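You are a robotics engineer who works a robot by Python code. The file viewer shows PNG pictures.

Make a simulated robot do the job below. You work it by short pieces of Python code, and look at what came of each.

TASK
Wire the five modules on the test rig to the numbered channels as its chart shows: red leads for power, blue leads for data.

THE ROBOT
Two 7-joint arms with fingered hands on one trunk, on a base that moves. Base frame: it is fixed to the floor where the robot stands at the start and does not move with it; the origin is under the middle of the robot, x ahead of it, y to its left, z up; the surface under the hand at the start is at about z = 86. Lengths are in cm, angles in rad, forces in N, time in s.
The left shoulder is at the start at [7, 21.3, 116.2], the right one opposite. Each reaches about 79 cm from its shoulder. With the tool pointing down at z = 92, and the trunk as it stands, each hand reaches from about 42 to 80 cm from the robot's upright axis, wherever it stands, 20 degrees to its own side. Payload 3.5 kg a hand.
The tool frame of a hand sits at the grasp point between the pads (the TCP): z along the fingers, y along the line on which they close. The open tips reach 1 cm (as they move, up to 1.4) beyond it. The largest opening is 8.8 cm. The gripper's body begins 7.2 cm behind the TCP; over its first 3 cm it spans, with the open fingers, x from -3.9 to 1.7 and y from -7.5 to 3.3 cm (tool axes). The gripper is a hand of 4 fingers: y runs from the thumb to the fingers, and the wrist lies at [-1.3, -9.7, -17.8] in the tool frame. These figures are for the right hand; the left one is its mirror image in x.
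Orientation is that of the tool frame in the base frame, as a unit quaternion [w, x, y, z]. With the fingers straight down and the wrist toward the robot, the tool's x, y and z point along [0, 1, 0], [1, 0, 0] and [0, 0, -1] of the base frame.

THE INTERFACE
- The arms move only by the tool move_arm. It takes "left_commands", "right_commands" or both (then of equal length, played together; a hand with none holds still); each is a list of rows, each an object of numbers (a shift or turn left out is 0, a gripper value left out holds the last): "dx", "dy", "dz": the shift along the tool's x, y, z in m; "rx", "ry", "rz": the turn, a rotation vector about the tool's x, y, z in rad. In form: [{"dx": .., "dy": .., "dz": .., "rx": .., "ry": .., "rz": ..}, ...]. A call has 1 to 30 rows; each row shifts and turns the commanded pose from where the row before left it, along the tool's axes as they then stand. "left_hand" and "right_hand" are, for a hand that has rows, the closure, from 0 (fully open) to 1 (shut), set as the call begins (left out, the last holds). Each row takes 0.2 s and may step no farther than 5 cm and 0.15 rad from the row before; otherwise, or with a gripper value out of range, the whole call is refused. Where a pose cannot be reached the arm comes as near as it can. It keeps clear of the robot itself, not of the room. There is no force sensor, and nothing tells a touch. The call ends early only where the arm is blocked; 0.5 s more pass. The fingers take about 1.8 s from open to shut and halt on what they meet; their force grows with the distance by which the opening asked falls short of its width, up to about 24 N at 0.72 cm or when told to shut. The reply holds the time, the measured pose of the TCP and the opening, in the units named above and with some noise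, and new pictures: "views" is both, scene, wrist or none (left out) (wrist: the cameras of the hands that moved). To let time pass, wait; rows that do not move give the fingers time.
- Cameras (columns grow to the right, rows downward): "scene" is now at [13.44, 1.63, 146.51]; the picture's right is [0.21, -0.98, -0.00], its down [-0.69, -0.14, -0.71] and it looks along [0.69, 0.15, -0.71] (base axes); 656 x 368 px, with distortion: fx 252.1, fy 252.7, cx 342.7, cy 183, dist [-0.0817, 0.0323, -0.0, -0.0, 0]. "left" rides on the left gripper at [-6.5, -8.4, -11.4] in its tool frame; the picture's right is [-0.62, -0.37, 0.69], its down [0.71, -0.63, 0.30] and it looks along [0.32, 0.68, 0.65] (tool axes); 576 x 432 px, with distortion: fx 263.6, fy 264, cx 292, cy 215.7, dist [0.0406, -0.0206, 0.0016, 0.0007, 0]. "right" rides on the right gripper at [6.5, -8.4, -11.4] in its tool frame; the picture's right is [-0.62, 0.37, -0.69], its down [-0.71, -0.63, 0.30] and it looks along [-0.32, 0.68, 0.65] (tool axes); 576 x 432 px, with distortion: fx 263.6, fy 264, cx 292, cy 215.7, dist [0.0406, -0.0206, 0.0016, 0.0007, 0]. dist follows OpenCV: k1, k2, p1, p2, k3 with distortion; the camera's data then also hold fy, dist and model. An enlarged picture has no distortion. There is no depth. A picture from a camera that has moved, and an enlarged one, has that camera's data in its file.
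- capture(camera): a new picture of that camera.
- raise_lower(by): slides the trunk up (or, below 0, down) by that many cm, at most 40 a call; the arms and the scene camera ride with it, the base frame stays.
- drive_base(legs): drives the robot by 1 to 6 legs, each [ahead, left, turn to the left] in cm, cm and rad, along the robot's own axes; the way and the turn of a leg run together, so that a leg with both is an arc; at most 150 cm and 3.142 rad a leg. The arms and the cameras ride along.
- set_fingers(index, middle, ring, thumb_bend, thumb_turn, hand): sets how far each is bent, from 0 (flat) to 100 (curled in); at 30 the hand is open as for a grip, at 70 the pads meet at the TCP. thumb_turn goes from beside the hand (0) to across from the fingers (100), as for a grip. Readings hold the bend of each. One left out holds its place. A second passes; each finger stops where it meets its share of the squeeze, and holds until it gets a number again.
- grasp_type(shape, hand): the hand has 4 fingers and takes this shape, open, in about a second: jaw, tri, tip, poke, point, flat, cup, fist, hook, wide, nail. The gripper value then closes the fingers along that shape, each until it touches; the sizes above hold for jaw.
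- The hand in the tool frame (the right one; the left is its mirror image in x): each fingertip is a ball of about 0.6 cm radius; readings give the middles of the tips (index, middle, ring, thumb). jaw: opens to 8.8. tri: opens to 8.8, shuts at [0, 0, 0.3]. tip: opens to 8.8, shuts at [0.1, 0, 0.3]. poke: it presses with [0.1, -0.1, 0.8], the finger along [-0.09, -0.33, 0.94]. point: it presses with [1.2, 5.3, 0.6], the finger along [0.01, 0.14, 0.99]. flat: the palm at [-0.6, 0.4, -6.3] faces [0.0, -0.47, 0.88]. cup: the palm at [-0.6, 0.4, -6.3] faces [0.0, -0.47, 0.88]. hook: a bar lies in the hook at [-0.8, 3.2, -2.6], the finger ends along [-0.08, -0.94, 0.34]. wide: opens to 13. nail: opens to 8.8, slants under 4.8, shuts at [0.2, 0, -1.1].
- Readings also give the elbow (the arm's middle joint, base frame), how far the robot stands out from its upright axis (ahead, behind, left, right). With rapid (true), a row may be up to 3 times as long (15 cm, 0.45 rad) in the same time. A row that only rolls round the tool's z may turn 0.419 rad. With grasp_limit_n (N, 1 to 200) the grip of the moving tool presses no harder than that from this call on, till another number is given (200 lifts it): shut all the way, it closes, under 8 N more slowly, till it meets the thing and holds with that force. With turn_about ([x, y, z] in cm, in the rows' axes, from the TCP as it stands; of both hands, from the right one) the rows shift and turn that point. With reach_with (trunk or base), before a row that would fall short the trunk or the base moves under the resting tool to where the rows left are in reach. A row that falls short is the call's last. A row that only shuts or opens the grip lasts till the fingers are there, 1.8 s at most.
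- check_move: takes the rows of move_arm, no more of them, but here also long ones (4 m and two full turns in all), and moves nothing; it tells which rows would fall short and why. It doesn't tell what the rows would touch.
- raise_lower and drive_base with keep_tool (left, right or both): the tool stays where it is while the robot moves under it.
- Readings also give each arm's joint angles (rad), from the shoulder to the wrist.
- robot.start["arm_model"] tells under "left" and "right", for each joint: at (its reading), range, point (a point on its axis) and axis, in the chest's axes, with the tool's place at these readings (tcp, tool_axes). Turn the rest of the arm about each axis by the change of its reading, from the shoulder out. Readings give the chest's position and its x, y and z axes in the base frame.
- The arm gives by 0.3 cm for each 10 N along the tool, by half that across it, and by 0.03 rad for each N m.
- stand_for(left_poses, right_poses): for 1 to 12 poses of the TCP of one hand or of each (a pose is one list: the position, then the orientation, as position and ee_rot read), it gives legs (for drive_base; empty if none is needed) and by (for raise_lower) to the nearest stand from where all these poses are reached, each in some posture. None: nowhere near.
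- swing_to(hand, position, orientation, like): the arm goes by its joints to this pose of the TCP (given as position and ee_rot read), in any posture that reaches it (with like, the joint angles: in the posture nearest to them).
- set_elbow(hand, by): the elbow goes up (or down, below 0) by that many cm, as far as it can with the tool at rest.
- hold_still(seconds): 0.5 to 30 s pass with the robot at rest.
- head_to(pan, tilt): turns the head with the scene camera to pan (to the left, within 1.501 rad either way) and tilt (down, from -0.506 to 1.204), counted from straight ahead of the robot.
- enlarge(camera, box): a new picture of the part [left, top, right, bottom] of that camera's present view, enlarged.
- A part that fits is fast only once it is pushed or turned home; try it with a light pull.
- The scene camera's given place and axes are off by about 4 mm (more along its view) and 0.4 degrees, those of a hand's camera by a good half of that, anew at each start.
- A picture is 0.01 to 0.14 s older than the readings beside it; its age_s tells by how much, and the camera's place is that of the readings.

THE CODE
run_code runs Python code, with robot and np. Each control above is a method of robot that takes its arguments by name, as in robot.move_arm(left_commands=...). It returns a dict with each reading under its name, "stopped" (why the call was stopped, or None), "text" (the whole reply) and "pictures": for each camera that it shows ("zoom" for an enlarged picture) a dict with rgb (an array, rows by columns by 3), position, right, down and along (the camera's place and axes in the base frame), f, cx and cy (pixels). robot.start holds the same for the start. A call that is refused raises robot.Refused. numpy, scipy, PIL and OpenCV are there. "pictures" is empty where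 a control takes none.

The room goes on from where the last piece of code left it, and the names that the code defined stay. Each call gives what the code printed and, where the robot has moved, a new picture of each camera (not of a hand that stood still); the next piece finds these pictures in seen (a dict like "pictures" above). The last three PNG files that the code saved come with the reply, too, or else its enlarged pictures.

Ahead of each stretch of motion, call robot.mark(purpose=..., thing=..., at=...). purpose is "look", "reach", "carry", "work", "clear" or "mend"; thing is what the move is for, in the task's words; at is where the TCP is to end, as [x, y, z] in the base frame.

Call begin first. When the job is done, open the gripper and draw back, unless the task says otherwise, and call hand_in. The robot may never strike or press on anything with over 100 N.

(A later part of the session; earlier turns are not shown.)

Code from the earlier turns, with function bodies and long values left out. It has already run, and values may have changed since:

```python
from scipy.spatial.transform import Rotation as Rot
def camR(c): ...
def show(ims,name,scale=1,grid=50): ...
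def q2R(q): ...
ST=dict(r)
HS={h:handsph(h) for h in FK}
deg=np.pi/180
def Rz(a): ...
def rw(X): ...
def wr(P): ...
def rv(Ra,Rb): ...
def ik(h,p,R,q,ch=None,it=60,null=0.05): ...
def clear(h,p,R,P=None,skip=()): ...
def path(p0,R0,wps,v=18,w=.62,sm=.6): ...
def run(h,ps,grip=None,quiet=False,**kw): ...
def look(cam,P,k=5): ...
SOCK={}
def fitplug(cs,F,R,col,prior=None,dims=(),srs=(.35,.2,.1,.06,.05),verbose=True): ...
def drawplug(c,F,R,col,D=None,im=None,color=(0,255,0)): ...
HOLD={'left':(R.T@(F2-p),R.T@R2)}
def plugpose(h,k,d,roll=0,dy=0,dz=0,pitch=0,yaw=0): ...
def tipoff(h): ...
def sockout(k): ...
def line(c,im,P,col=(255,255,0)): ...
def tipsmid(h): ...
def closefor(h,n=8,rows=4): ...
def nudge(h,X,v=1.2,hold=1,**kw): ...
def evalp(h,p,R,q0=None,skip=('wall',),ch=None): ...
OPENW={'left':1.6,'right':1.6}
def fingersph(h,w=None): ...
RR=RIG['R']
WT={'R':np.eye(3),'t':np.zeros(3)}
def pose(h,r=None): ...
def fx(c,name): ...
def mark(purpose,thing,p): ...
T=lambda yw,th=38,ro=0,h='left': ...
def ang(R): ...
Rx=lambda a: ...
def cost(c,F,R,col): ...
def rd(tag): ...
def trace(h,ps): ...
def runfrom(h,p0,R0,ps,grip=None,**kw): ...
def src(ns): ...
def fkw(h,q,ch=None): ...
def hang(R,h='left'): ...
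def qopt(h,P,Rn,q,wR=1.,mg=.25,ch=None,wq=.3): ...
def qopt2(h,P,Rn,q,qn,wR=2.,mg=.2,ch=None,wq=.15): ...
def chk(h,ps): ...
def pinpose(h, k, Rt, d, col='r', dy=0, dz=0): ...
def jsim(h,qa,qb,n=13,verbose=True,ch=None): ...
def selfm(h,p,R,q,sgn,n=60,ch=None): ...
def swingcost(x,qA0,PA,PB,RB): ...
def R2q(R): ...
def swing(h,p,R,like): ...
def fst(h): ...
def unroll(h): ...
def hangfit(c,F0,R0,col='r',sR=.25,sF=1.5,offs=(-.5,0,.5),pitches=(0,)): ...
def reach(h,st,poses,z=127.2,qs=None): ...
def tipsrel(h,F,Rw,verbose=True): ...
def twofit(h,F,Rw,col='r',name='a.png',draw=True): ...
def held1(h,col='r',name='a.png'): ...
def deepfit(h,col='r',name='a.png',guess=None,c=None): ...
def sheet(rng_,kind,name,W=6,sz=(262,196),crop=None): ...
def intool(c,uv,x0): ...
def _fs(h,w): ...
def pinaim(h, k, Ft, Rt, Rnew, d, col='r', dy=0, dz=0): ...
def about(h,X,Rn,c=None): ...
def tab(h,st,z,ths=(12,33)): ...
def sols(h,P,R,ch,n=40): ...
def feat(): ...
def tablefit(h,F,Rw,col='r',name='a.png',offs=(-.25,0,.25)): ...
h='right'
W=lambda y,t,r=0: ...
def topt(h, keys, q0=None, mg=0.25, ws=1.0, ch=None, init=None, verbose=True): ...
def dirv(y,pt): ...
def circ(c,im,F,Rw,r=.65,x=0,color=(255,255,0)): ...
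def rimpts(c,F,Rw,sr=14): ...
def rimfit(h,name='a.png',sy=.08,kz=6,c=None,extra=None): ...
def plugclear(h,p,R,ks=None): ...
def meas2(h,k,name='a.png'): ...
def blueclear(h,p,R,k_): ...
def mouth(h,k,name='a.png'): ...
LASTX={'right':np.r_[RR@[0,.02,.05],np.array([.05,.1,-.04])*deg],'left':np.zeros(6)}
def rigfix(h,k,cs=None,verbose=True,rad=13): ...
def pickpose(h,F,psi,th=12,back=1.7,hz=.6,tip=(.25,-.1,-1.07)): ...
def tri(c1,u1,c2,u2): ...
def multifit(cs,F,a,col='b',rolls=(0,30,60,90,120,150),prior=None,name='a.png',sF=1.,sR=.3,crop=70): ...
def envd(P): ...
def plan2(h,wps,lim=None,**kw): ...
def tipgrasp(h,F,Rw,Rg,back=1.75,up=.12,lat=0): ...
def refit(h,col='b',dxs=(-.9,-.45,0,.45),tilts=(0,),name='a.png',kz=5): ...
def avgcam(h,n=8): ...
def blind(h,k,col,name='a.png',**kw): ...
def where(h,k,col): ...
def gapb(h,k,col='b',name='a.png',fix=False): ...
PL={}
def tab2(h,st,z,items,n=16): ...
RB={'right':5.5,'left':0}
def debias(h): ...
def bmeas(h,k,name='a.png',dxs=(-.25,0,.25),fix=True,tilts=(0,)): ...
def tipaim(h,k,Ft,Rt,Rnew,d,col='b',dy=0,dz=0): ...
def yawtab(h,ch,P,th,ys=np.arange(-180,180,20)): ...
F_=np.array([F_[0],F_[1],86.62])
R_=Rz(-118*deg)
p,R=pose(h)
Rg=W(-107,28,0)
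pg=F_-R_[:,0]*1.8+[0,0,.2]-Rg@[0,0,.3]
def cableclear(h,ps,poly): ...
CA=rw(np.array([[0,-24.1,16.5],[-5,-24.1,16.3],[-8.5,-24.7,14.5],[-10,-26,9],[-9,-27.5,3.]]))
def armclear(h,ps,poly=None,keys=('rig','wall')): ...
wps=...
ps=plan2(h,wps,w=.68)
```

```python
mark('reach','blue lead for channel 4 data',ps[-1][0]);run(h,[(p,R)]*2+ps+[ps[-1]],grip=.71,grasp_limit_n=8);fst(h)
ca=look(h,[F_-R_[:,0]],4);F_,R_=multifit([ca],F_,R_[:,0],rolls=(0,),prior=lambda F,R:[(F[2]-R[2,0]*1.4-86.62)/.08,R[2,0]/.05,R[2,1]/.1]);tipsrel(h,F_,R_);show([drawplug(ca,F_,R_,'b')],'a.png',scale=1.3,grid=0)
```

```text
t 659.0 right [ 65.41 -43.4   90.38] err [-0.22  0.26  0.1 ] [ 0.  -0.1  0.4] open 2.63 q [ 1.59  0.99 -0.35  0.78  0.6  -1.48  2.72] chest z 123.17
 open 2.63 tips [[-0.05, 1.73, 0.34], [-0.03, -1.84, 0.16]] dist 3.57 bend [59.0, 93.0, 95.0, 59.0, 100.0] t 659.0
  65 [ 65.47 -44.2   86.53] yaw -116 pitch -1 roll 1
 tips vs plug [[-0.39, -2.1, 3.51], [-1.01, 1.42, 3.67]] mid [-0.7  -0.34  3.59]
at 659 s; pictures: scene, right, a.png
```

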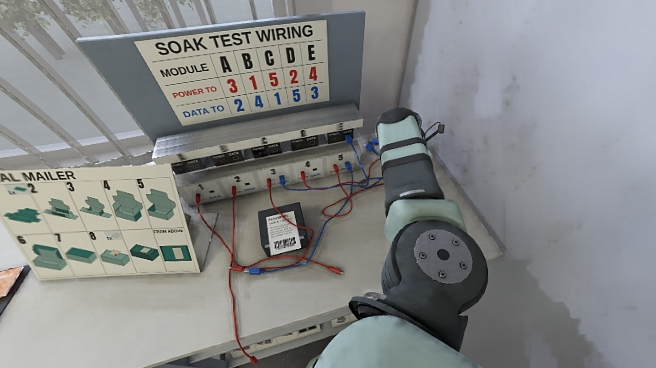

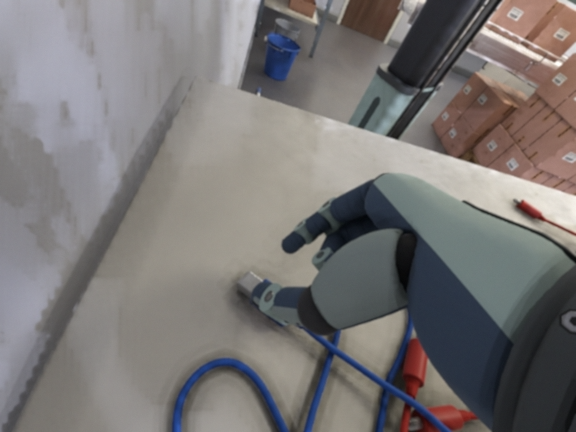

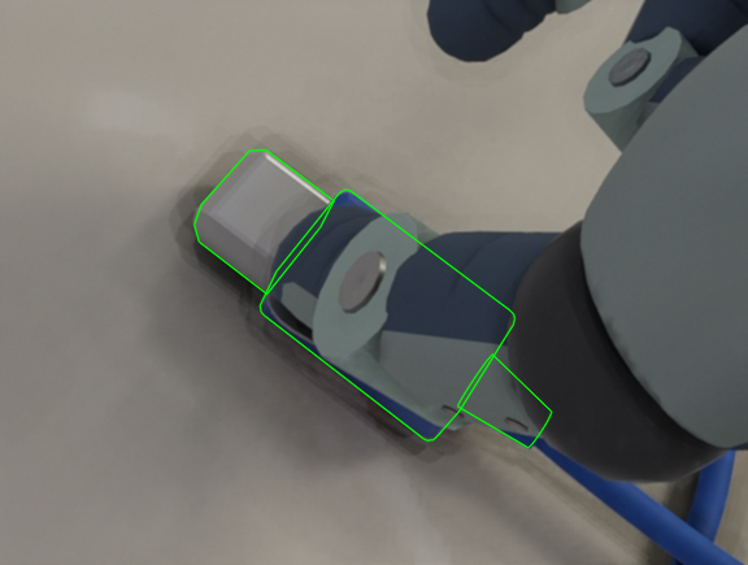

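```python
F_[2]=86.6;Rg=W(-110,29,0);pg=tipgrasp(h,F_,R_,Rg,back=1.85,up=.12)
ps=plan2(h,[(pg+[0,0,1.3],Rg,4),(pg,Rg,2.5)],sm=.4);trace(h,ps);armclear(h,ps,CA)
if plan2.ok:
    mark('reach','blue lead for channel 4 data',pg);run(h,ps+[ps[-1]]);fst(h);F_,R_=tablefit(h,F_,R_,'b')
```

```text
sim rows 8 err 0.01 margin 0.22 q [ 1.13  0.97 -0.06  0.37  0.59 -1.7   2.78] elbow [ 55. -25. 114.] {'rig': (4.0, 49, 2), 'board': (43.9, 53, 1), 'table': (1.0, 43, 7), 'wall': (5.2, 36, 0), 'box': (24.1, 52, 6)} 
check: every row is in reach 
0.38/6 0.42/5 0.35/5 0.31/5 0.29/6 0.25/6 0.23/6 0.22/6
arm axis to ('rig', 'wall') cable: 9/17/13 8/17/12 8/17/12 8/17/11 8/17/11 9/17/11 9/17/11 9/17/11
t 661.1 right [ 66.36 -42.5   87.01] err [ 0.1  -0.06  0.01] [ 0.4  0.1 -0.3] open 2.65 q [ 1.23  0.99 -0.11  0.48  0.47 -1.63  2.89] chest z 123.26
 open 2.65 tips [[-0.05, 1.73, 0.34], [0.12, -1.94, 0.25]] dist 3.68 bend [59.0, 93.0, 95.0, 58.0, 100.0] t 661.1
 fit 137 [ 65.58 -44.23  86.57] yaw -121.8 pitch -2.3 roll 1.3
 tips vs plug [[-1.59, -1.76, 0.05], [-1.9, 1.9, 0.22]] mid [-1.74  0.07  0.13]
at 661 s; pictures: scene, right, a.png
```

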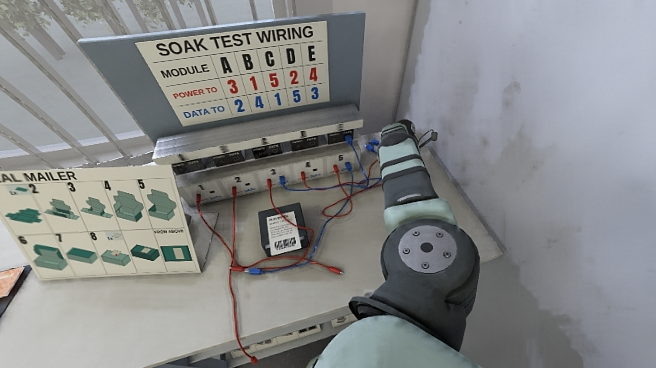

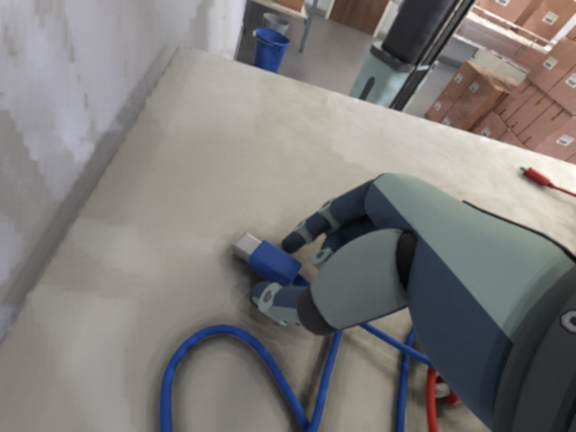

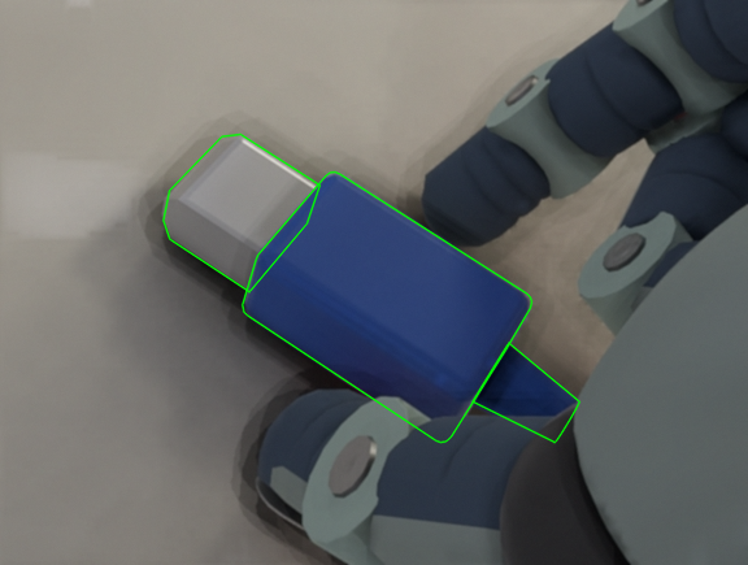

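```python
k='4D';p,R=pose(h);HOLD[h]=(R.T@(F_-p),R.T@R_);OPENW[h]=1.4
pre,Rt=plugpose(h,k,2.7);print(hang(RR.T@Rt,h));Rt=T(4,32,0,h);pre=rw(SOCK[k]+[-2.7,0,0])-Rt@HOLD[h][0]
wps=[(p+[-1,-1,4],W(-105,27),7),((62,-42,94),W(-68,24),11),((61,-26,95),W(-28,25),13),((65,-12,95.5),W(5,30),13),(pre+RR@[-1.5,0,1.3],Rt,8),(pre,Rt,3.5)]
ps=plan2(h,wps,w=.66);trace(h,ps);armclear(h,ps,CA);print(cableclear(h,ps,CA),plugclear(h,pre+RR@[2.2,0,0],Rt))
if plan2.ok:
    closefor(h,6.5,5);fst(h)
    mark('carry','blue lead to channel 4 data',pre);run(h,ps+[ps[-1]]);fst(h);Ft,Rm=bmeas(h,k,tilts=(0,))
```

```text
yaw 6 th 31 roll 1
sim rows 31 err 0.01 margin 0.19 q [1.97 0.23 0.04 1.75 0.93 0.01 2.08] elbow [ 52.  -3. 132.] {'rig': (2.1, 49, 5), 'board': (18.2, 49, 29), 'table': (1.1, 43, 0), 'wall': (5.4, 36, 3), 'box': (3.7, 21, 29)} 
check: every row is in reach 
0.21/6 0.32/6 0.37/5 0.43/5 0.41/4 0.26/4 0.19/4 0.20/4 0.25/4 0.31/4 0.36/4 0.40/4 0.43/4 0.45/4 0.43/3 0.38/3 0.36/3 0.35/3 0.35/3 0.35/3 0.37/3 0.40/3 0.45/3 0.51/4 0.51/4 0.52/4 0.53/4 0.53/4 0.54/4 0.54/4 0.53/4
arm axis to ('rig', 'wall') cable: 9/17/11 8/17/11 8/17/11 8/17/12 7/18/12 6/19/11 7/21/11 9/22/12 11/24/13 13/26/13 13/29/12 15/32/12 16/35/12 17/37/13 19/39/15 20/42/17 20/44/18 21/46/20 22/48/21 22/50/23 22/51/24 22/52/24 21/53/24 20/53/24 19/53/24 18/54/23 17/54/23 17/54/23 16/54/23 16/54/22 16/54/22
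(5.6, 43, 17) {'4P': (1.0, 43)}
t 663.2 open 1.4 [ 0.08  1.39  0.33  0.14 -1.3   0.22]
 open 1.4 tips [[0.08, 1.39, 0.33], [0.14, -1.3, 0.22]] dist 2.69 bend [63.0, 99.0, 100.0, 65.0, 100.0] t 663.2
t 670.4 right [72.6  -7.66 91.27] err [ 0.09  0.02 -0.17] [-0.1 -0.2  0.2] open 1.31 q [1.97 0.29 0.08 1.75 0.98 0.04 2.06] chest z 123.14
 open 1.31 tips [[0.05, 1.29, 0.31], [0.06, -1.27, 0.35]] dist 2.56 bend [63.0, 97.0, 99.0, 65.0, 100.0] t 670.4
 rigfix n 10 shift(rig) [0.143 0.042 0.052] rot [0.129 0.08  0.032] resid [0.   0.01 0.02 0.01 0.   0.   0.   0.   0.01 0.  ]
 refit [132, 131, 129] [1.22 0.27 1.07] tilt 34.6 yaw 3.3 yaw 0.5 pitch -2.8 roll -1.5 [[-1.33, -1.1, -0.06], [-1.45, 1.46, -0.03]]
 front [-2.78 -0.05 -0.06] tip [-1.48 -0.04 -0.13] yaw 0.5 pitch -2.9 roll -6.8 hand yaw 4 th 32 roll -0
at 671 s; pictures: scene, right, a.png
```

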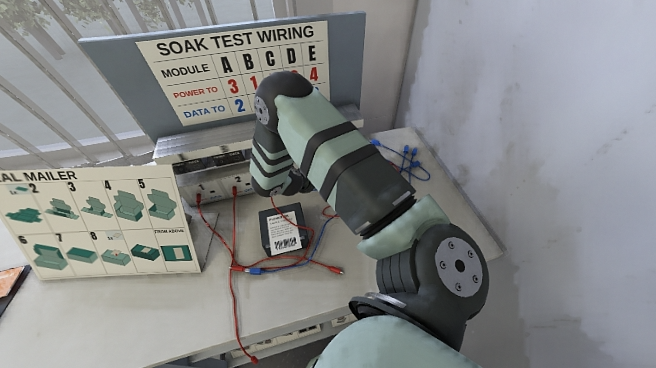

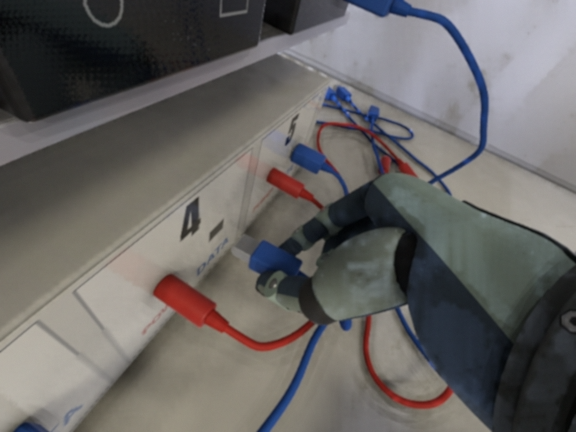

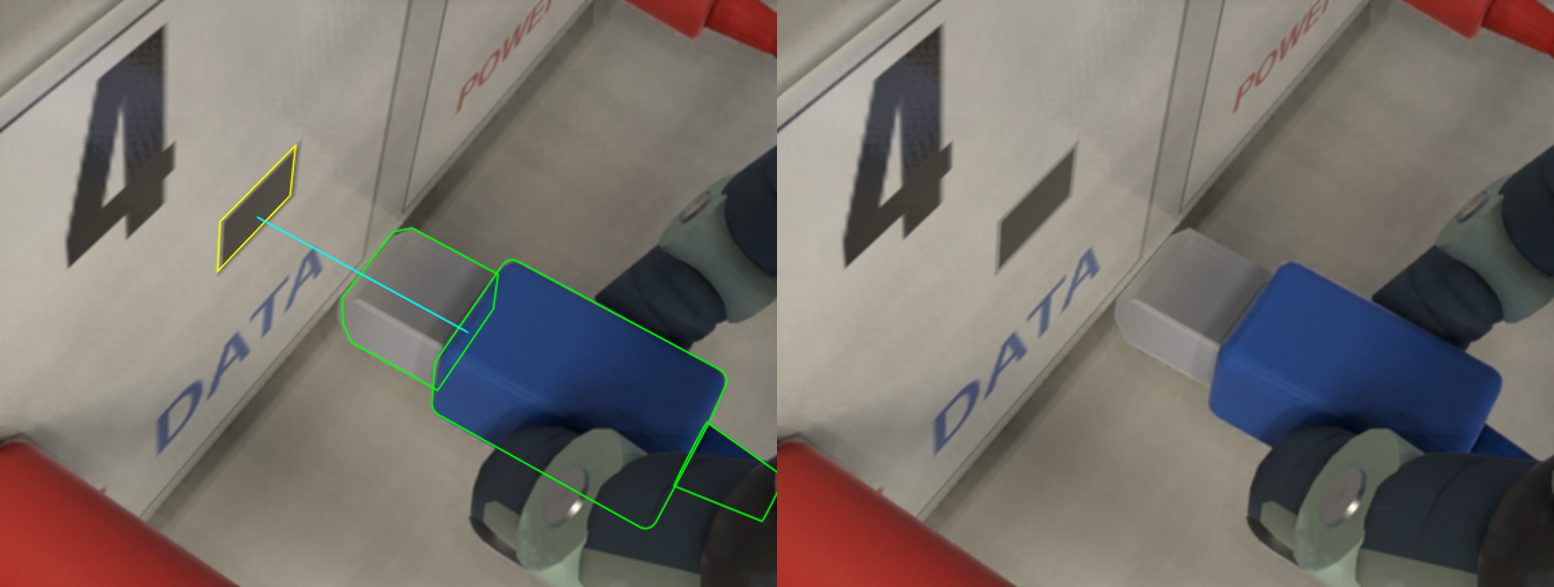

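```python
RB['right']=2.5
Rn=T(3.5,34.5,1,h);a=tipaim(h,k,Ft,Rm,Rn,.45);b=tipaim(h,k,Ft,Rm,Rn,-.7);print(clear(h,b,Rn,None,('wall',)),plugclear(h,b,Rn))
f,Q=HOLD[h];HOLD[h]=(f,Q@Rx(3*deg))
p,R=pose(h);mark('work','blue plug into channel 4 data',b)
run(h,path(p,R,[(a,Rn,2)],sm=.3)+[(a,Rn)]);Ft,Rm=bmeas(h,k,dxs=(0,))
```

```text
{'rig': (1.6, 36), 'board': (21.6, 0), 'table': (4.9, 46), 'box': (3.7, 19)} {'4P': (0.9, 43)}
t 673.5 right [73.66 -7.65 91.29] err [ 0.05 -0.14  0.03] [ 0.2  0.  -0.1] open 1.31 q [1.96 0.29 0.08 1.73 0.98 0.08 2.09] chest z 123.14
 rigfix n 9 shift(rig) [-0.093  0.247  0.223] rot [0.134 0.108 0.037] resid [0.   0.   0.02 0.01 0.   0.   0.   0.01 0.  ]
 refit [130] [1.26 0.43 1.44] tilt 37.8 yaw 2.5 yaw 1.3 pitch -3.3 roll 0.9 [[-1.6, -0.93, 0.15], [-1.68, 1.62, 0.13]]
 front [-1.71 -0.07 -0.08] tip [-0.41 -0.04 -0.16] yaw 1.3 pitch -3.4 roll -1.5 hand yaw 4 th 35 roll -1
at 674 s; pictures: scene, right, a.png
```

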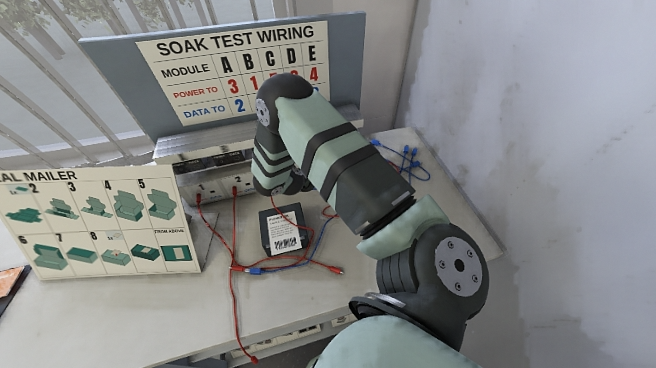

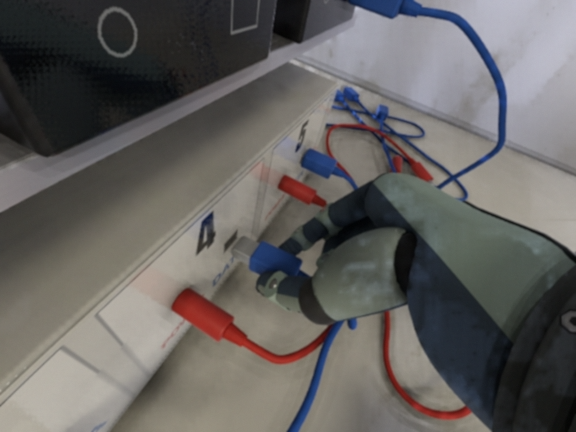

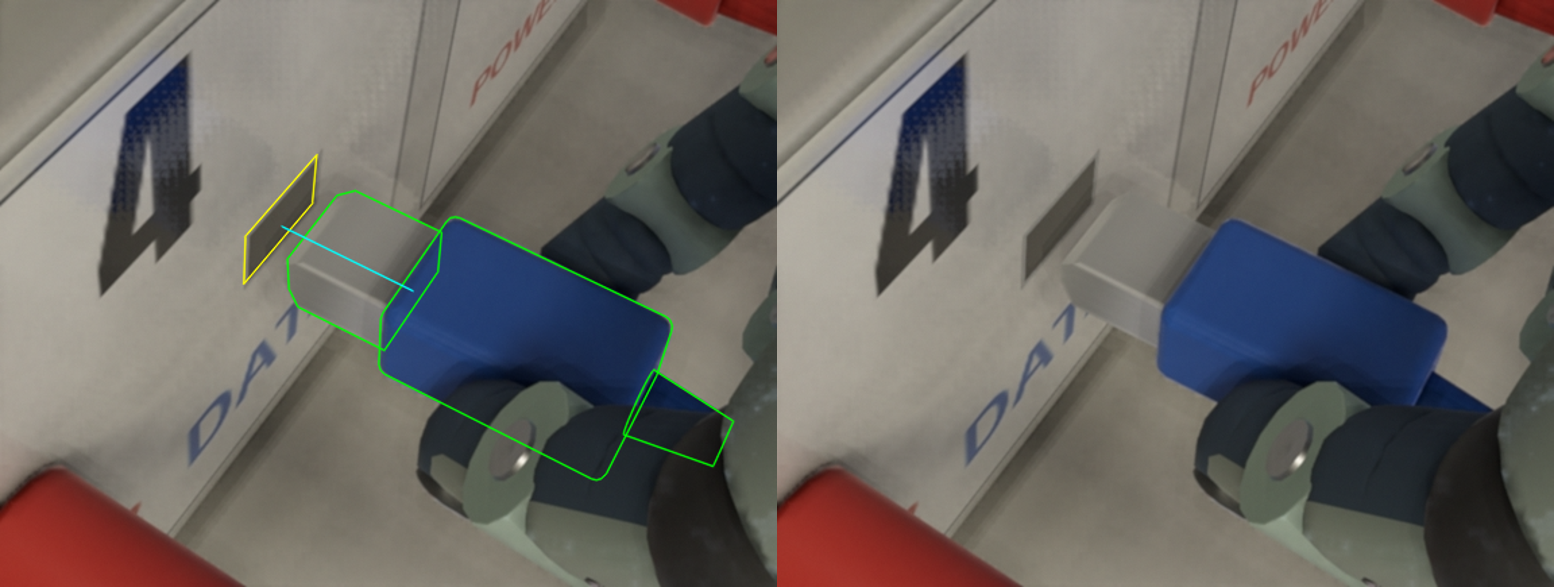

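```python
def refit(h,col='b',dxs=(-.9,-.45,0,.45),tilts=(0,),name='a.png',kz=5,sy=.03,by=.06):
    p,R=pose(h);f,Q=HOLD[h];c=look(h,[tipsmid(h)+R@Q[:,0]*1.2],kz);ft=(np.array(ST[h+'_fingertips'])[[0,3]])@R.T+p;mid=ft.mean(0);yv=(ft[0]-ft[1])/np.linalg.norm(ft[0]-ft[1]);o=[]
    def pr(F,Rw):
        x=F+Rw[:,0]*((mid-F)@Rw[:,0]);return np.r_[((x-mid)@yv-by)/sy,Rw[:,0]@yv/.15]
    for tl in tilts:
      for dx in dxs:
        dR=Rot.from_rotvec(R[:,1]*tl*deg).as_matrix();F0=mid+dR@(p+R@(f+Q[:,0]*dx)-mid)
        F,Rw,_=fitplug([c],F0,dR@R@Q,col,prior=pr,srs=(.4,.25,.15,.08,.05,.04),verbose=False);o.append((cost(c,F,Rw,col),F,Rw))
    o.sort(key=lambda t:-t[0]);_,F,Rw=o[0];HOLD[h]=(R.T@(F-p),R.T@Rw)
    if col=='r': unroll(h)
    f,Q=HOLD[h];s=-1 if h=='left' else 1
    print(' refit',[round(t[0]) for t in o[:4]],f.round(2),'tilt %.1f yaw %.1f'%(np.arctan2(Q[2,0],s*Q[0,0])/deg,np.arcsin(Q[1,0])/deg),ang(Rw),tipoff(h))
    if name: show([drawplug(c,F,Rw,col)],name,scale=1.4,grid=0)
    return F,Rw
for i in range(2): Ft,Rm=bmeas(h,k,dxs=(0,))
print(ST['time'])
```

```text
rigfix n 9 shift(rig) [-0.09   0.249  0.22 ] rot [0.122 0.111 0.033] resid [0.01 0.   0.02 0.01 0.   0.   0.   0.01 0.  ]
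 refit [107] [1.34 0.23 1.14] tilt 42.1 yaw 5.5 yaw -1.7 pitch -7.7 roll -9.2 [[-1.4, -1.14, -0.44], [-1.61, 1.38, -0.04]]
 front [-1.82  0.11  0.21] tip [-0.54  0.07  0.03] yaw -1.7 pitch -7.8 roll -11.6 hand yaw 4 th 35 roll -1
 rigfix n 9 shift(rig) [-0.092  0.247  0.223] rot [0.132 0.109 0.038] resid [0.   0.   0.02 0.01 0.   0.   0.   0.01 0.  ]
 refit [106] [1.34 0.23 1.14] tilt 41.9 yaw 5.4 yaw -1.6 pitch -7.4 roll -9.2 [[-1.4, -1.14, -0.44], [-1.61, 1.38, -0.04]]
 front [-1.82  0.11  0.22] tip [-0.54  0.08  0.05] yaw -1.5 pitch -7.5 roll -11.6 hand yaw 4 th 35 roll -1
673.5
at 674 s; pictures: a.png
```

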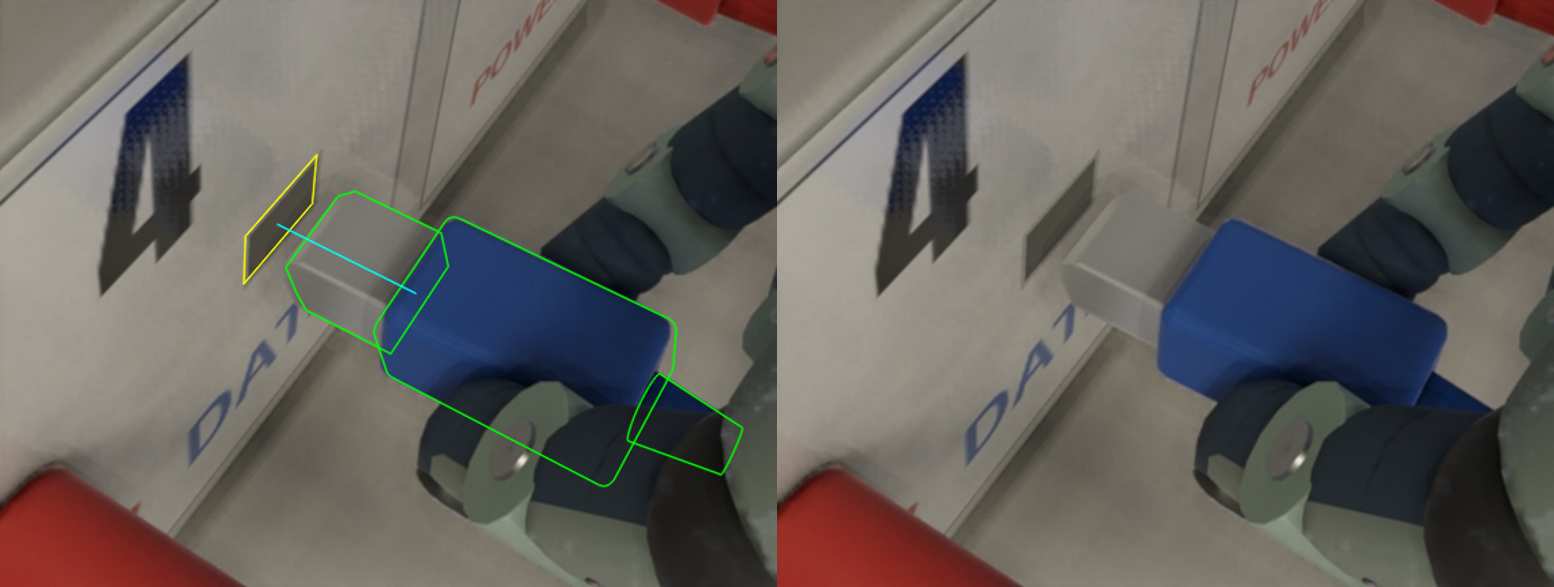

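```python
TC={}
for hh in ('left','right'):
    s0=robot.start;c0=s0['pictures'][hh];p0=np.array(s0[hh+'_position'],float);R0=q2R(s0[hh+'_ee_rot']);TC[hh]=(R0.T@(np.array(c0['position'])-p0),R0.T@camR(c0));print(TC[hh][0].round(2),TC[hh][1].T.round(3).tolist())
def toolof(c,h):
    raw=c.get('raw',c);Rr=camR(raw)@TC[h][1].T;u,_,vt=np.linalg.svd(Rr);Rr=u@vt;pr=np.array(raw['position'],float)-Rr@TC[h][0];W_=raw.get('WT',WT);return W_['R']@pr+W_['t'],W_['R']@Rr
c=fx(robot.capture(camera=h)['pictures'][h],h);pc,Rc_=toolof(c,h);p,R=pose(h);print((pc-p)@RR,rv(R,Rc_)/deg,'raw' in c)
```

```text
[ -6.38  -8.32 -11.56] [[-0.621, -0.367, 0.693], [0.713, -0.632, 0.303], [0.327, 0.682, 0.654]]
[  6.52  -8.26 -11.59] [[-0.62, 0.365, -0.694], [-0.713, -0.631, 0.306], [-0.326, 0.685, 0.652]]
[ 0.149 -0.095 -0.15 ] [ 0.052  0.128 -0.234] True
at 674 s; pictures: none, as the robot has not moved
```

```python
for hh,sg in (('left',-1),('right',1)):
    A_=np.array([[-.62,.366*sg,-.6935*sg],[-.713*sg,-.6315,.3045],[-.3265*sg,.6835,.653]]).T;u,_,vt=np.linalg.svd(A_);TC[hh]=(np.array([6.5*sg,-8.4,-11.4]),u@vt)
def refit(h,col='b',dxs=(-.9,-.45,0,.45),tilts=(0,),name='a.png',kz=5,sy=.12,by=.04):
    f,Q=HOLD[h];c=look(h,[tipsmid(h)+pose(h)[1]@Q[:,0]*1.2],kz);p,R=toolof(c,h);ft=(np.array(ST[h+'_fingertips'])[[0,3]])@R.T+p;mid=ft.mean(0);yv=(ft[0]-ft[1])/np.linalg.norm(ft[0]-ft[1]);o=[]
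    def pr(F,Rw):
        x=F+Rw[:,0]*((mid-F)@Rw[:,0]);return np.r_[((x-mid)@yv-by)/sy,Rw[:,0]@yv/.15]
    for tl in tilts:
      for dx in dxs:
        dR=Rot.from_rotvec(R[:,1]*tl*deg).as_matrix();F0=mid+dR@(p+R@(f+Q[:,0]*dx)-mid)
        F,Rw,_=fitplug([c],F0,dR@R@Q,col,prior=pr,srs=(.4,.25,.15,.08,.05,.04),verbose=False);o.append((cost(c,F,Rw,col),F,Rw))
    o.sort(key=lambda t:-t[0]);_,F,Rw=o[0];HOLD[h]=(R.T@(F-p),R.T@Rw)
    if col=='r': unroll(h)
    f,Q=HOLD[h];s=-1 if h=='left' else 1;refit.c=c
    print(' refit',[round(t[0]) for t in o[:4]],f.round(2),'tilt %.1f yaw %.1f'%(np.arctan2(Q[2,0],s*Q[0,0])/deg,np.arcsin(Q[1,0])/deg),ang(Rw),tipoff(h))
    if name: show([drawplug(c,F,Rw,col)],name,scale=1.4,grid=0)
    return F,Rw
def bmeas(h,k,name='a.png',dxs=(-.25,0,.25),fix=True,tilts=(0,)):
    if fix: rigfix(h,k,verbose=True)
    f,Q=HOLD[h];HOLD[h]=(f,Q@Rx(RB[h]*deg));refit(h,'b',dxs=dxs,tilts=tilts,name=None);debias(h)
    f,Q=HOLD[h];x=LASTX[h];c=look(h,[tipsmid(h)*.45+rw(SOCK[k])*.55],4);p,R=toolof(c,h);C=c['position'];Rx_=Rot.from_rotvec(x[3:]).as_matrix();Ft=C+x[:3]+Rx_@(p+R@f-C);Rt=Rx_@R@Q
    c=dict(c);c['right'],c['down'],c['along']=(Rx_@camR(c)).T;c['position']=C+x[:3]
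    e=wr(Ft)-SOCK[k];print(' front',e.round(2),'tip',(e+(RR.T@Rt)[:,0]*1.3).round(2),ang(Rt),'hand',hang(RR.T@R,h))
    im=drawplug(c,Ft,Rt,'b');line(c,im,sockout(k));line(c,im,np.array([Ft,Ft+Rt[:,0]*(-e[0])/(RR.T@Rt)[0,0]]),(0,255,255));show([im,c['rgb']],name,scale=1.35,grid=0);return Ft,Rt
p,R=pose(h);HOLD[h]=(np.array([1.22,.2,1.3]),R.T@RR);Ft,Rm=bmeas(h,k,dxs=(-.15,0,.15))
```

```text
rigfix n 9 shift(rig) [-0.09   0.25   0.219] rot [0.118 0.109 0.031] resid [0.   0.   0.02 0.01 0.   0.   0.   0.01 0.  ]
 refit [131, 130, 130] [1.18 0.18 1.46] tilt 37.8 yaw 2.5 yaw 1.4 pitch -3.2 roll 1.0 [[-1.55, -1.18, 0.21], [-1.63, 1.38, 0.18]]
 front [-1.71 -0.09 -0.11] tip [-0.41 -0.05 -0.18] yaw 1.4 pitch -3.2 roll -1.4 hand yaw 4 th 35 roll -1
at 674 s; pictures: a.png
```

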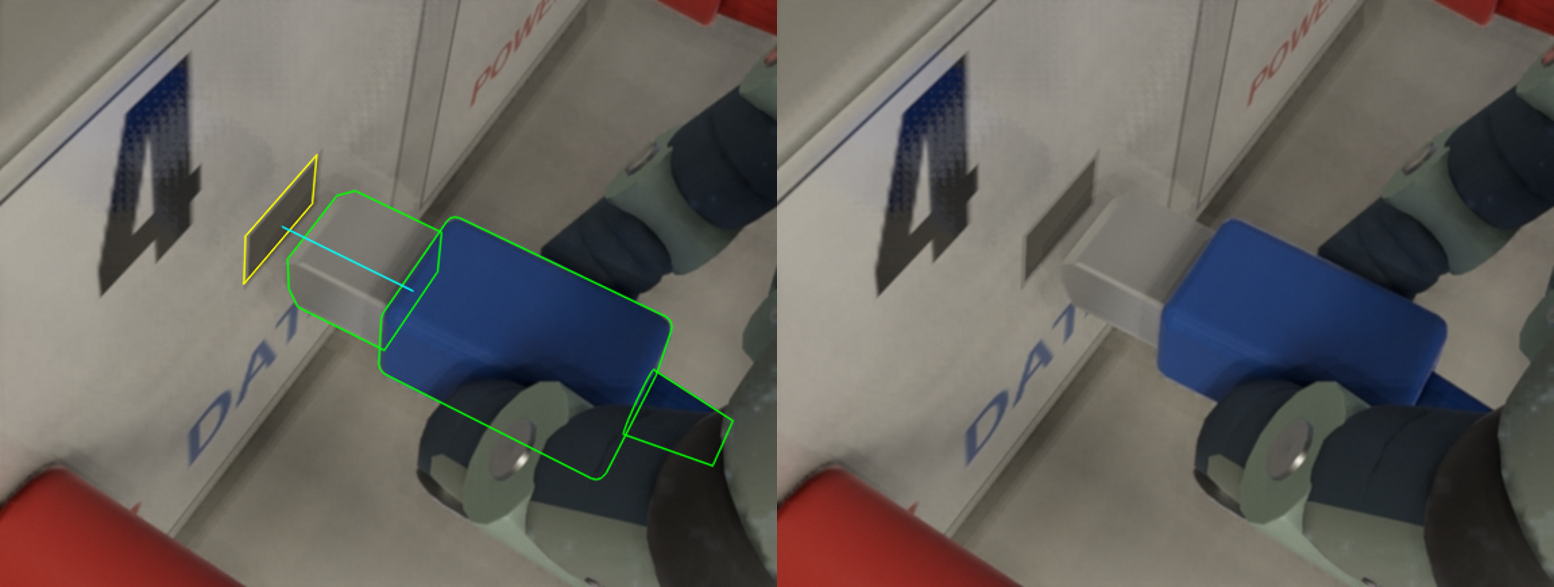

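```python
p,R=pose(h);Rn=T(3,37,1,h);a=about(h,[.25,.03,.02],Rn);b=about(h,[1.3,.05,.02],Rn)
run(h,path(p,R,[(a,Rn,1.2),(b,Rn,1.6)],w=.2,sm=.2)+[(b,Rn)]);fst(h);F,Rw,tp=gapb(h,k,fix=True)
```

```text
t 675.0 right [74.95 -7.35 91.32] err [0.01 0.12 0.02] [-0.1  0.2  0.1] open 1.31 q [1.92 0.28 0.07 1.68 0.98 0.08 2.11] chest z 123.14
 open 1.31 tips [[-0.02, 1.2, 0.33], [0.12, -1.06, 0.18]] dist 2.27 bend [64.0, 97.0, 99.0, 64.0, 100.0] t 675.0
 GAP 1.03 [-0.09 -0.04] yaw 0.5 pitch -3.5 roll 0.3 edges 100 tips [[-2.03, -0.98, -0.05], [-2.12, 1.28, 0.2]] mid [-2.08  0.15  0.08] open 1.31 hand yaw 3 th 37 roll -1 camX -4.2
at 675 s; pictures: scene, right, a.png
```

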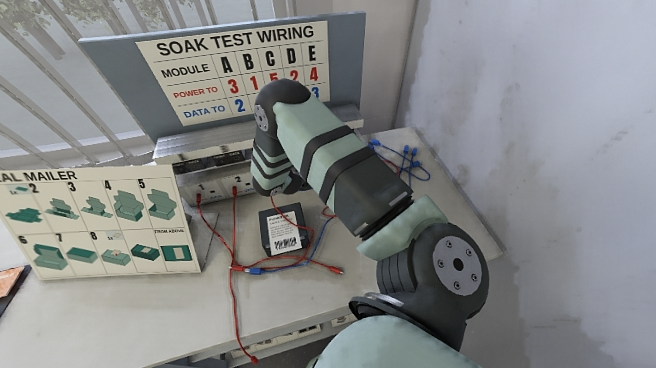

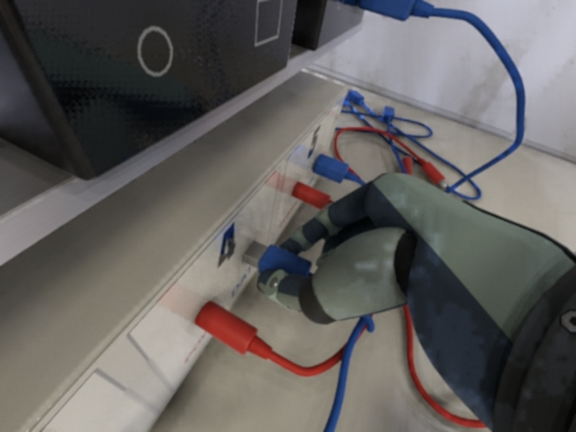

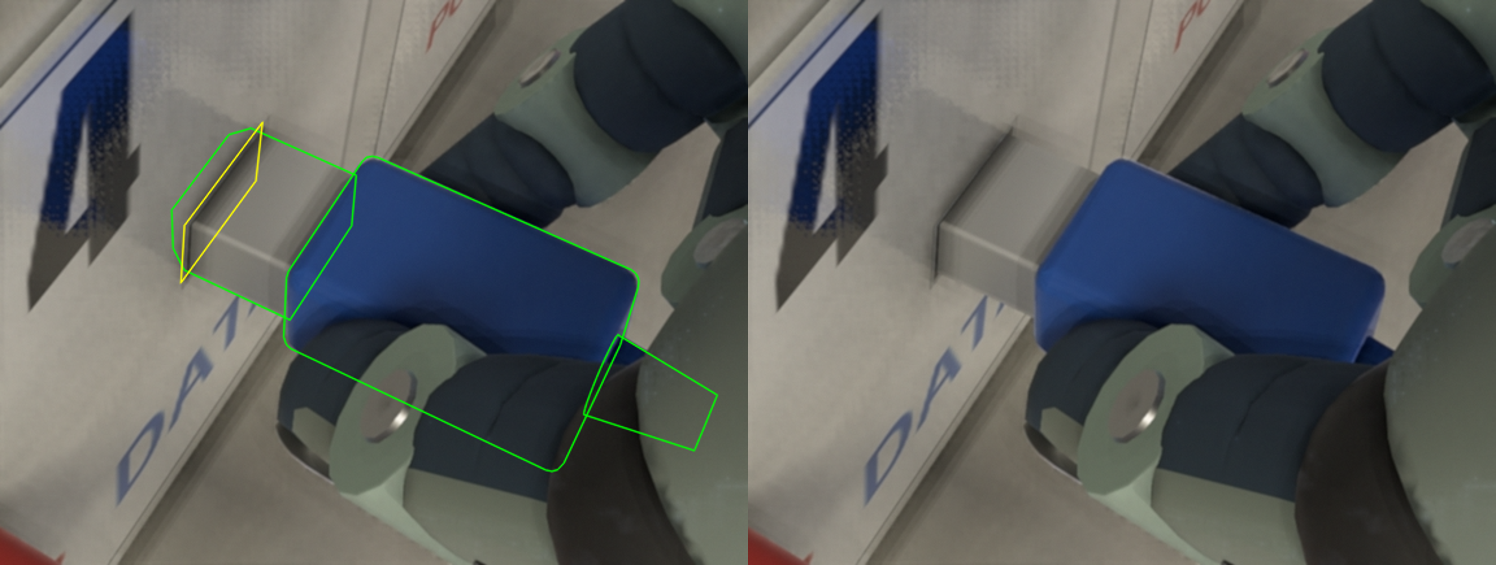

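```python
p,R=pose(h);a=p+RR@[.05,-.05,-.15];b=p+RR@[.55,-.05,-.15]
run(h,path(p,R,[(a,R,.6),(b,R,1.)],sm=.2)+[(b,R)],grasp_limit_n=13);fst(h);F,Rw,tp=gapb(h,k,fix=True)
```

```text
t 676.4 right [75.25 -7.46 91.17] err [-0.25 -0.12  0.  ] [-0.1 -0.2 -0. ] open 1.24 q [1.92 0.29 0.07 1.66 0.98 0.08 2.09] chest z 123.14
 open 1.24 tips [[0.05, 1.15, 0.31], [-0.05, -1.0, 0.23]] dist 2.15 bend [66.0, 100.0, 100.0, 66.0, 100.0] t 676.4
 GAP 0.89 [-0.09 -0.05] yaw 1.0 pitch -1.4 roll 0.7 edges 95 tips [[-1.55, -1.1, -0.15], [-1.78, 1.04, -0.12]] mid [-1.66 -0.03 -0.13] open 1.24 hand yaw 3 th 37 roll -1 camX -3.8
at 676 s; pictures: scene, a.png
```

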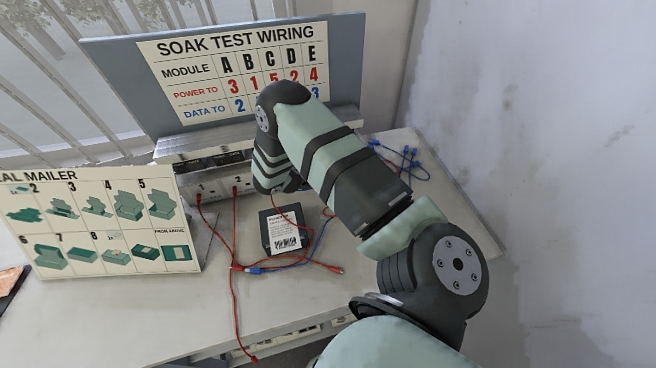

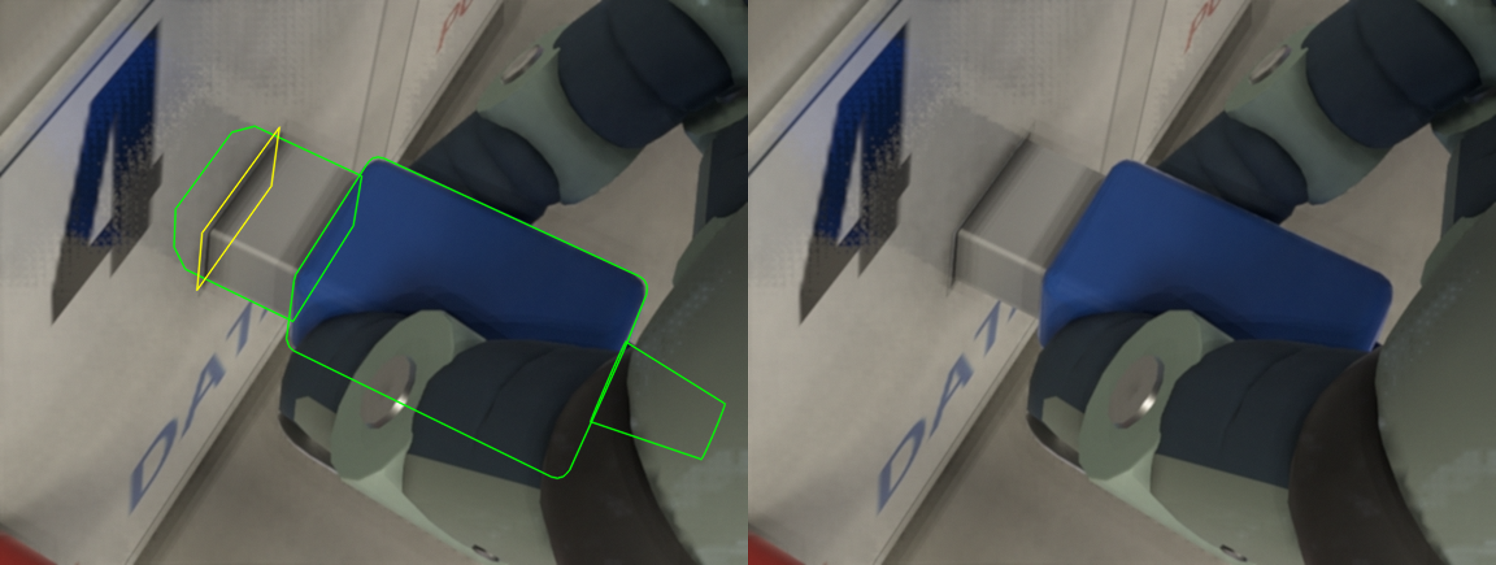

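```python
nudge(h,[.45,0,.05],v=1.,grasp_limit_n=15);fst(h);F,Rw,tp=gapb(h,k,fix=True)
```

```text
t 677.8 right [75.85 -7.47 91.33] err [ 0.15 -0.06  0.11] [ 0.1  0.1 -0.1] open 1.14 q [1.92 0.29 0.06 1.64 0.97 0.07 2.07] chest z 123.15
 open 1.14 tips [[0.25, 0.96, 0.3], [0.24, -1.18, 0.31]] dist 2.14 bend [67.0, 100.0, 100.0, 66.0, 100.0] t 677.8
 (face match failed, last correction used)
 GAP 0.50 [ 0.04 -0.06] yaw -4.2 pitch -0.9 roll 0.8 edges 80 tips [[-0.8, -0.97, 0.14], [-0.92, 1.16, 0.16]] mid [-0.86  0.1   0.15] open 1.14 hand yaw 3 th 37 roll -1 camX -3.2
at 678 s; pictures: scene, right, a.png
```

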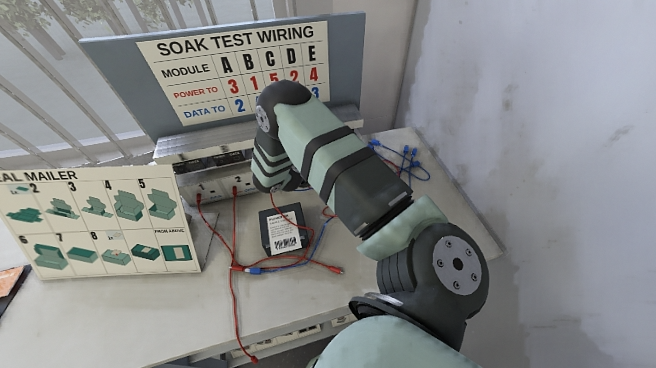

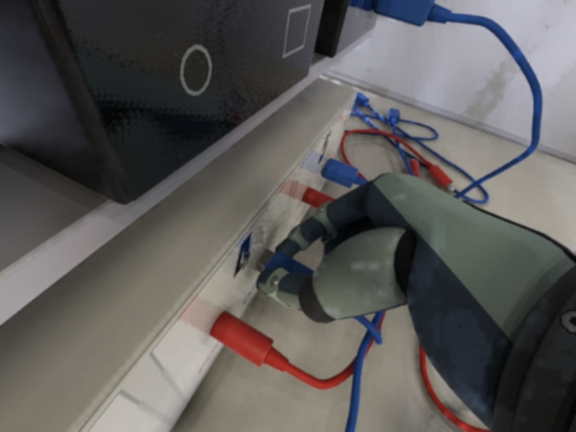

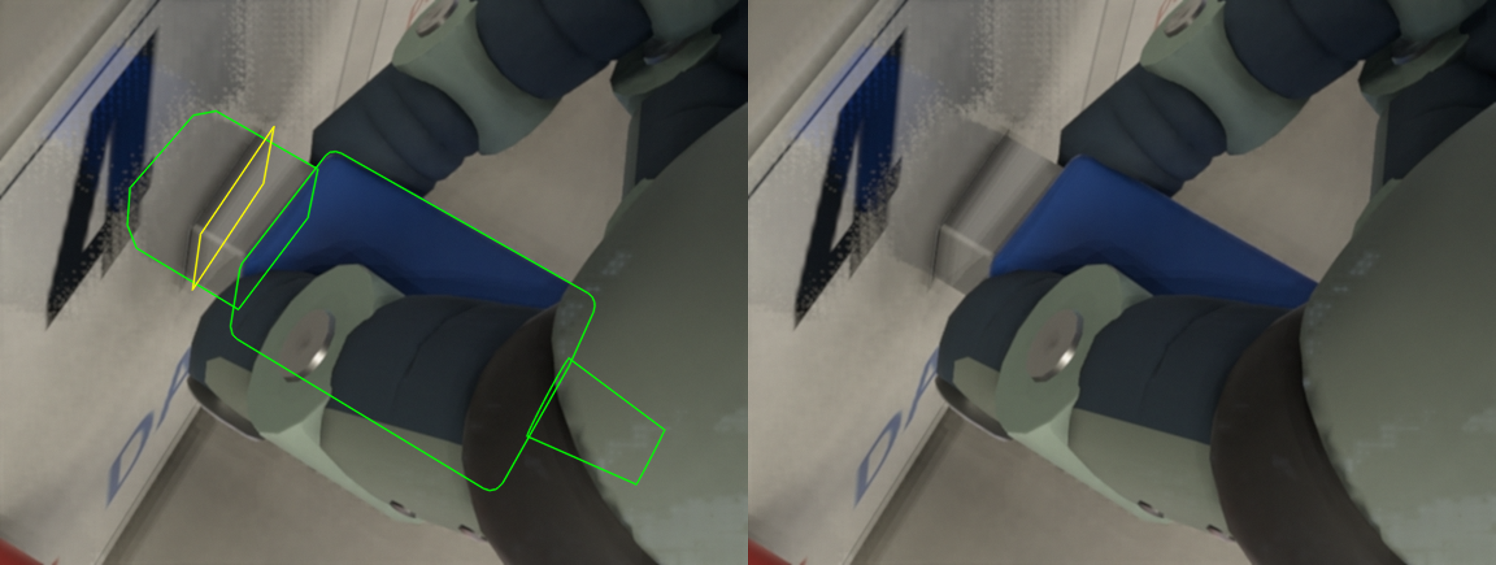

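```python
def behind(h,k,col,th=36,yw=0,grip=.73,X=-4.2,dz=-.15,dy=0,unload=.2):
    p,R=pose(h);m=wr(tipsmid(h))-SOCK[k]+LASTX[h][:3]@RR;Rn=T(yw,th,0,h);q=about(h,np.array([X-.15,dy,dz])-m,Rn);u=p+RR@[-unload,0,0]
    print(clear(h,q,Rn,None,('wall',)),plugclear(h,q,Rn))
    mark('work','%s plug in %s: push it home from behind'%('red' if col=='r' else 'blue',k),q)
    run(h,[(u,R)]*3+path(u,R,[(q,Rn)],v=3.5,sm=.3)+[(q,Rn)],grip=grip,grasp_limit_n=10);fst(h);return gapb(h,k,col,fix=True)
F,Rw,tp=behind(h,k,'b')
```

```text
{'rig': (3.8, 36), 'board': (21.2, 0), 'table': (4.7, 46), 'box': (2.7, 21)} {'4P': (1.4, 43)}
t 680.1 right [72.45 -7.82 90.98] err [ 0.07  0.08 -0.06] [-0.3  0.3 -0.2] open 2.41 q [1.92 0.26 0.11 1.73 1.04 0.04 2.18] chest z 123.23
 open 2.41 tips [[0.03, 1.77, 0.26], [0.01, -1.86, 0.36]] dist 3.63 bend [58.0, 94.0, 95.0, 60.0, 100.0] t 680.1
 GAP 0.64 [-0.07 -0.03] yaw -0.0 pitch -1.3 roll 0.2 edges 180 tips [[-4.56, -1.78, -0.04], [-4.52, 1.85, -0.16]] mid [-4.54  0.03 -0.1 ] open 2.41 hand yaw -0 th 36 roll 0 camX -6.0
at 680 s; pictures: scene, right, a.png
```

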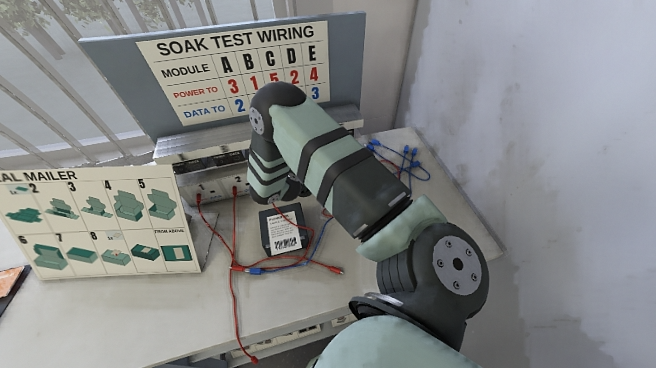

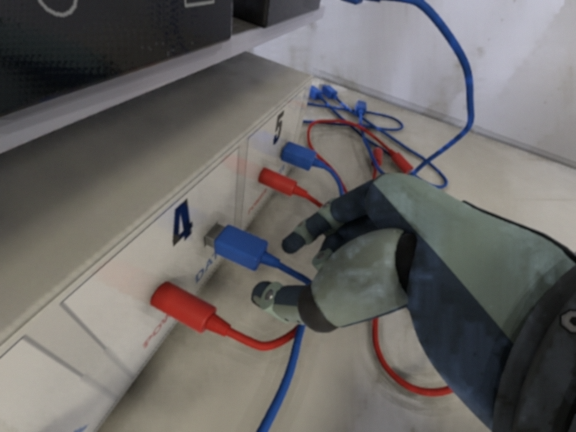

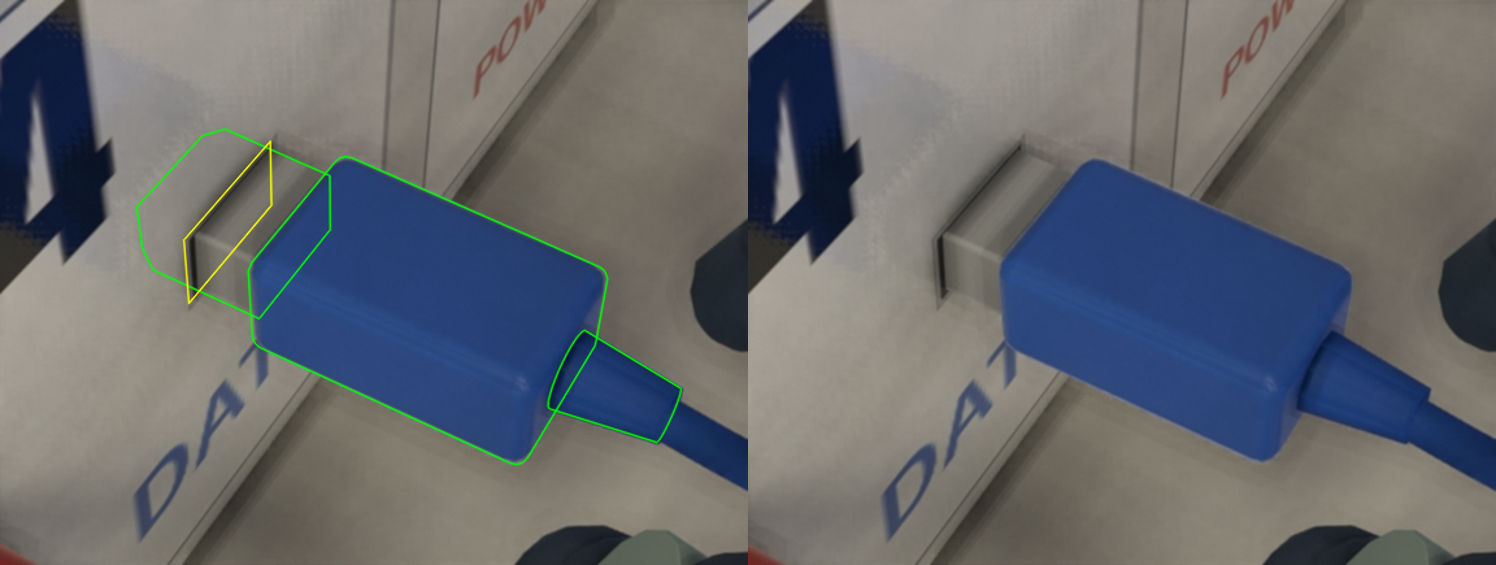

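```python
def pushhome(h,k,col,tp,gapnow,grip=.96,n=12,extra=.55,dy=0,dz=0):
    p,R=pose(h);X=tp.mean(0)[0];a=p+RR@[max(0,-(gapnow+2.8+.75)-X),0,0];b=p+RR@[-(2.8+.45)-X+extra,dy,dz]
    run(h,path(p,R,[(a,R)],v=1,sm=.2)+[(a,R)]*3+path(a,R,[(b,R)],v=1.3,sm=.2)+[(b,R)],grip=grip,grasp_limit_n=n);fst(h);return gapb(h,k,col,fix=True)
F,Rw,tp=pushhome(h,k,'b',tp,.64,dz=.08)
```

```text
t 684.2 right [73.62 -7.8  90.9 ] err [-0.66 -0.17 -0.16] [-0.3 -0.7  0.3] open 0.27 q [1.9  0.27 0.09 1.66 1.02 0.   2.13] chest z 123.33
 open 0.27 tips [[0.1, 0.8, 0.24], [-0.23, -0.36, 0.15]] dist 1.21 bend [68.0, 98.0, 100.0, 71.0, 100.0] t 684.2
 GAP 0.50 [-0.14 -0.02] yaw 5.7 pitch -3.5 roll 0.3 edges 171 tips [[-3.3, -1.0, -0.3], [-3.61, 0.16, -0.42]] mid [-3.46 -0.42 -0.36] open 0.27 hand yaw -0 th 36 roll 0 camX -4.9
at 684 s; pictures: scene, right, a.png
```

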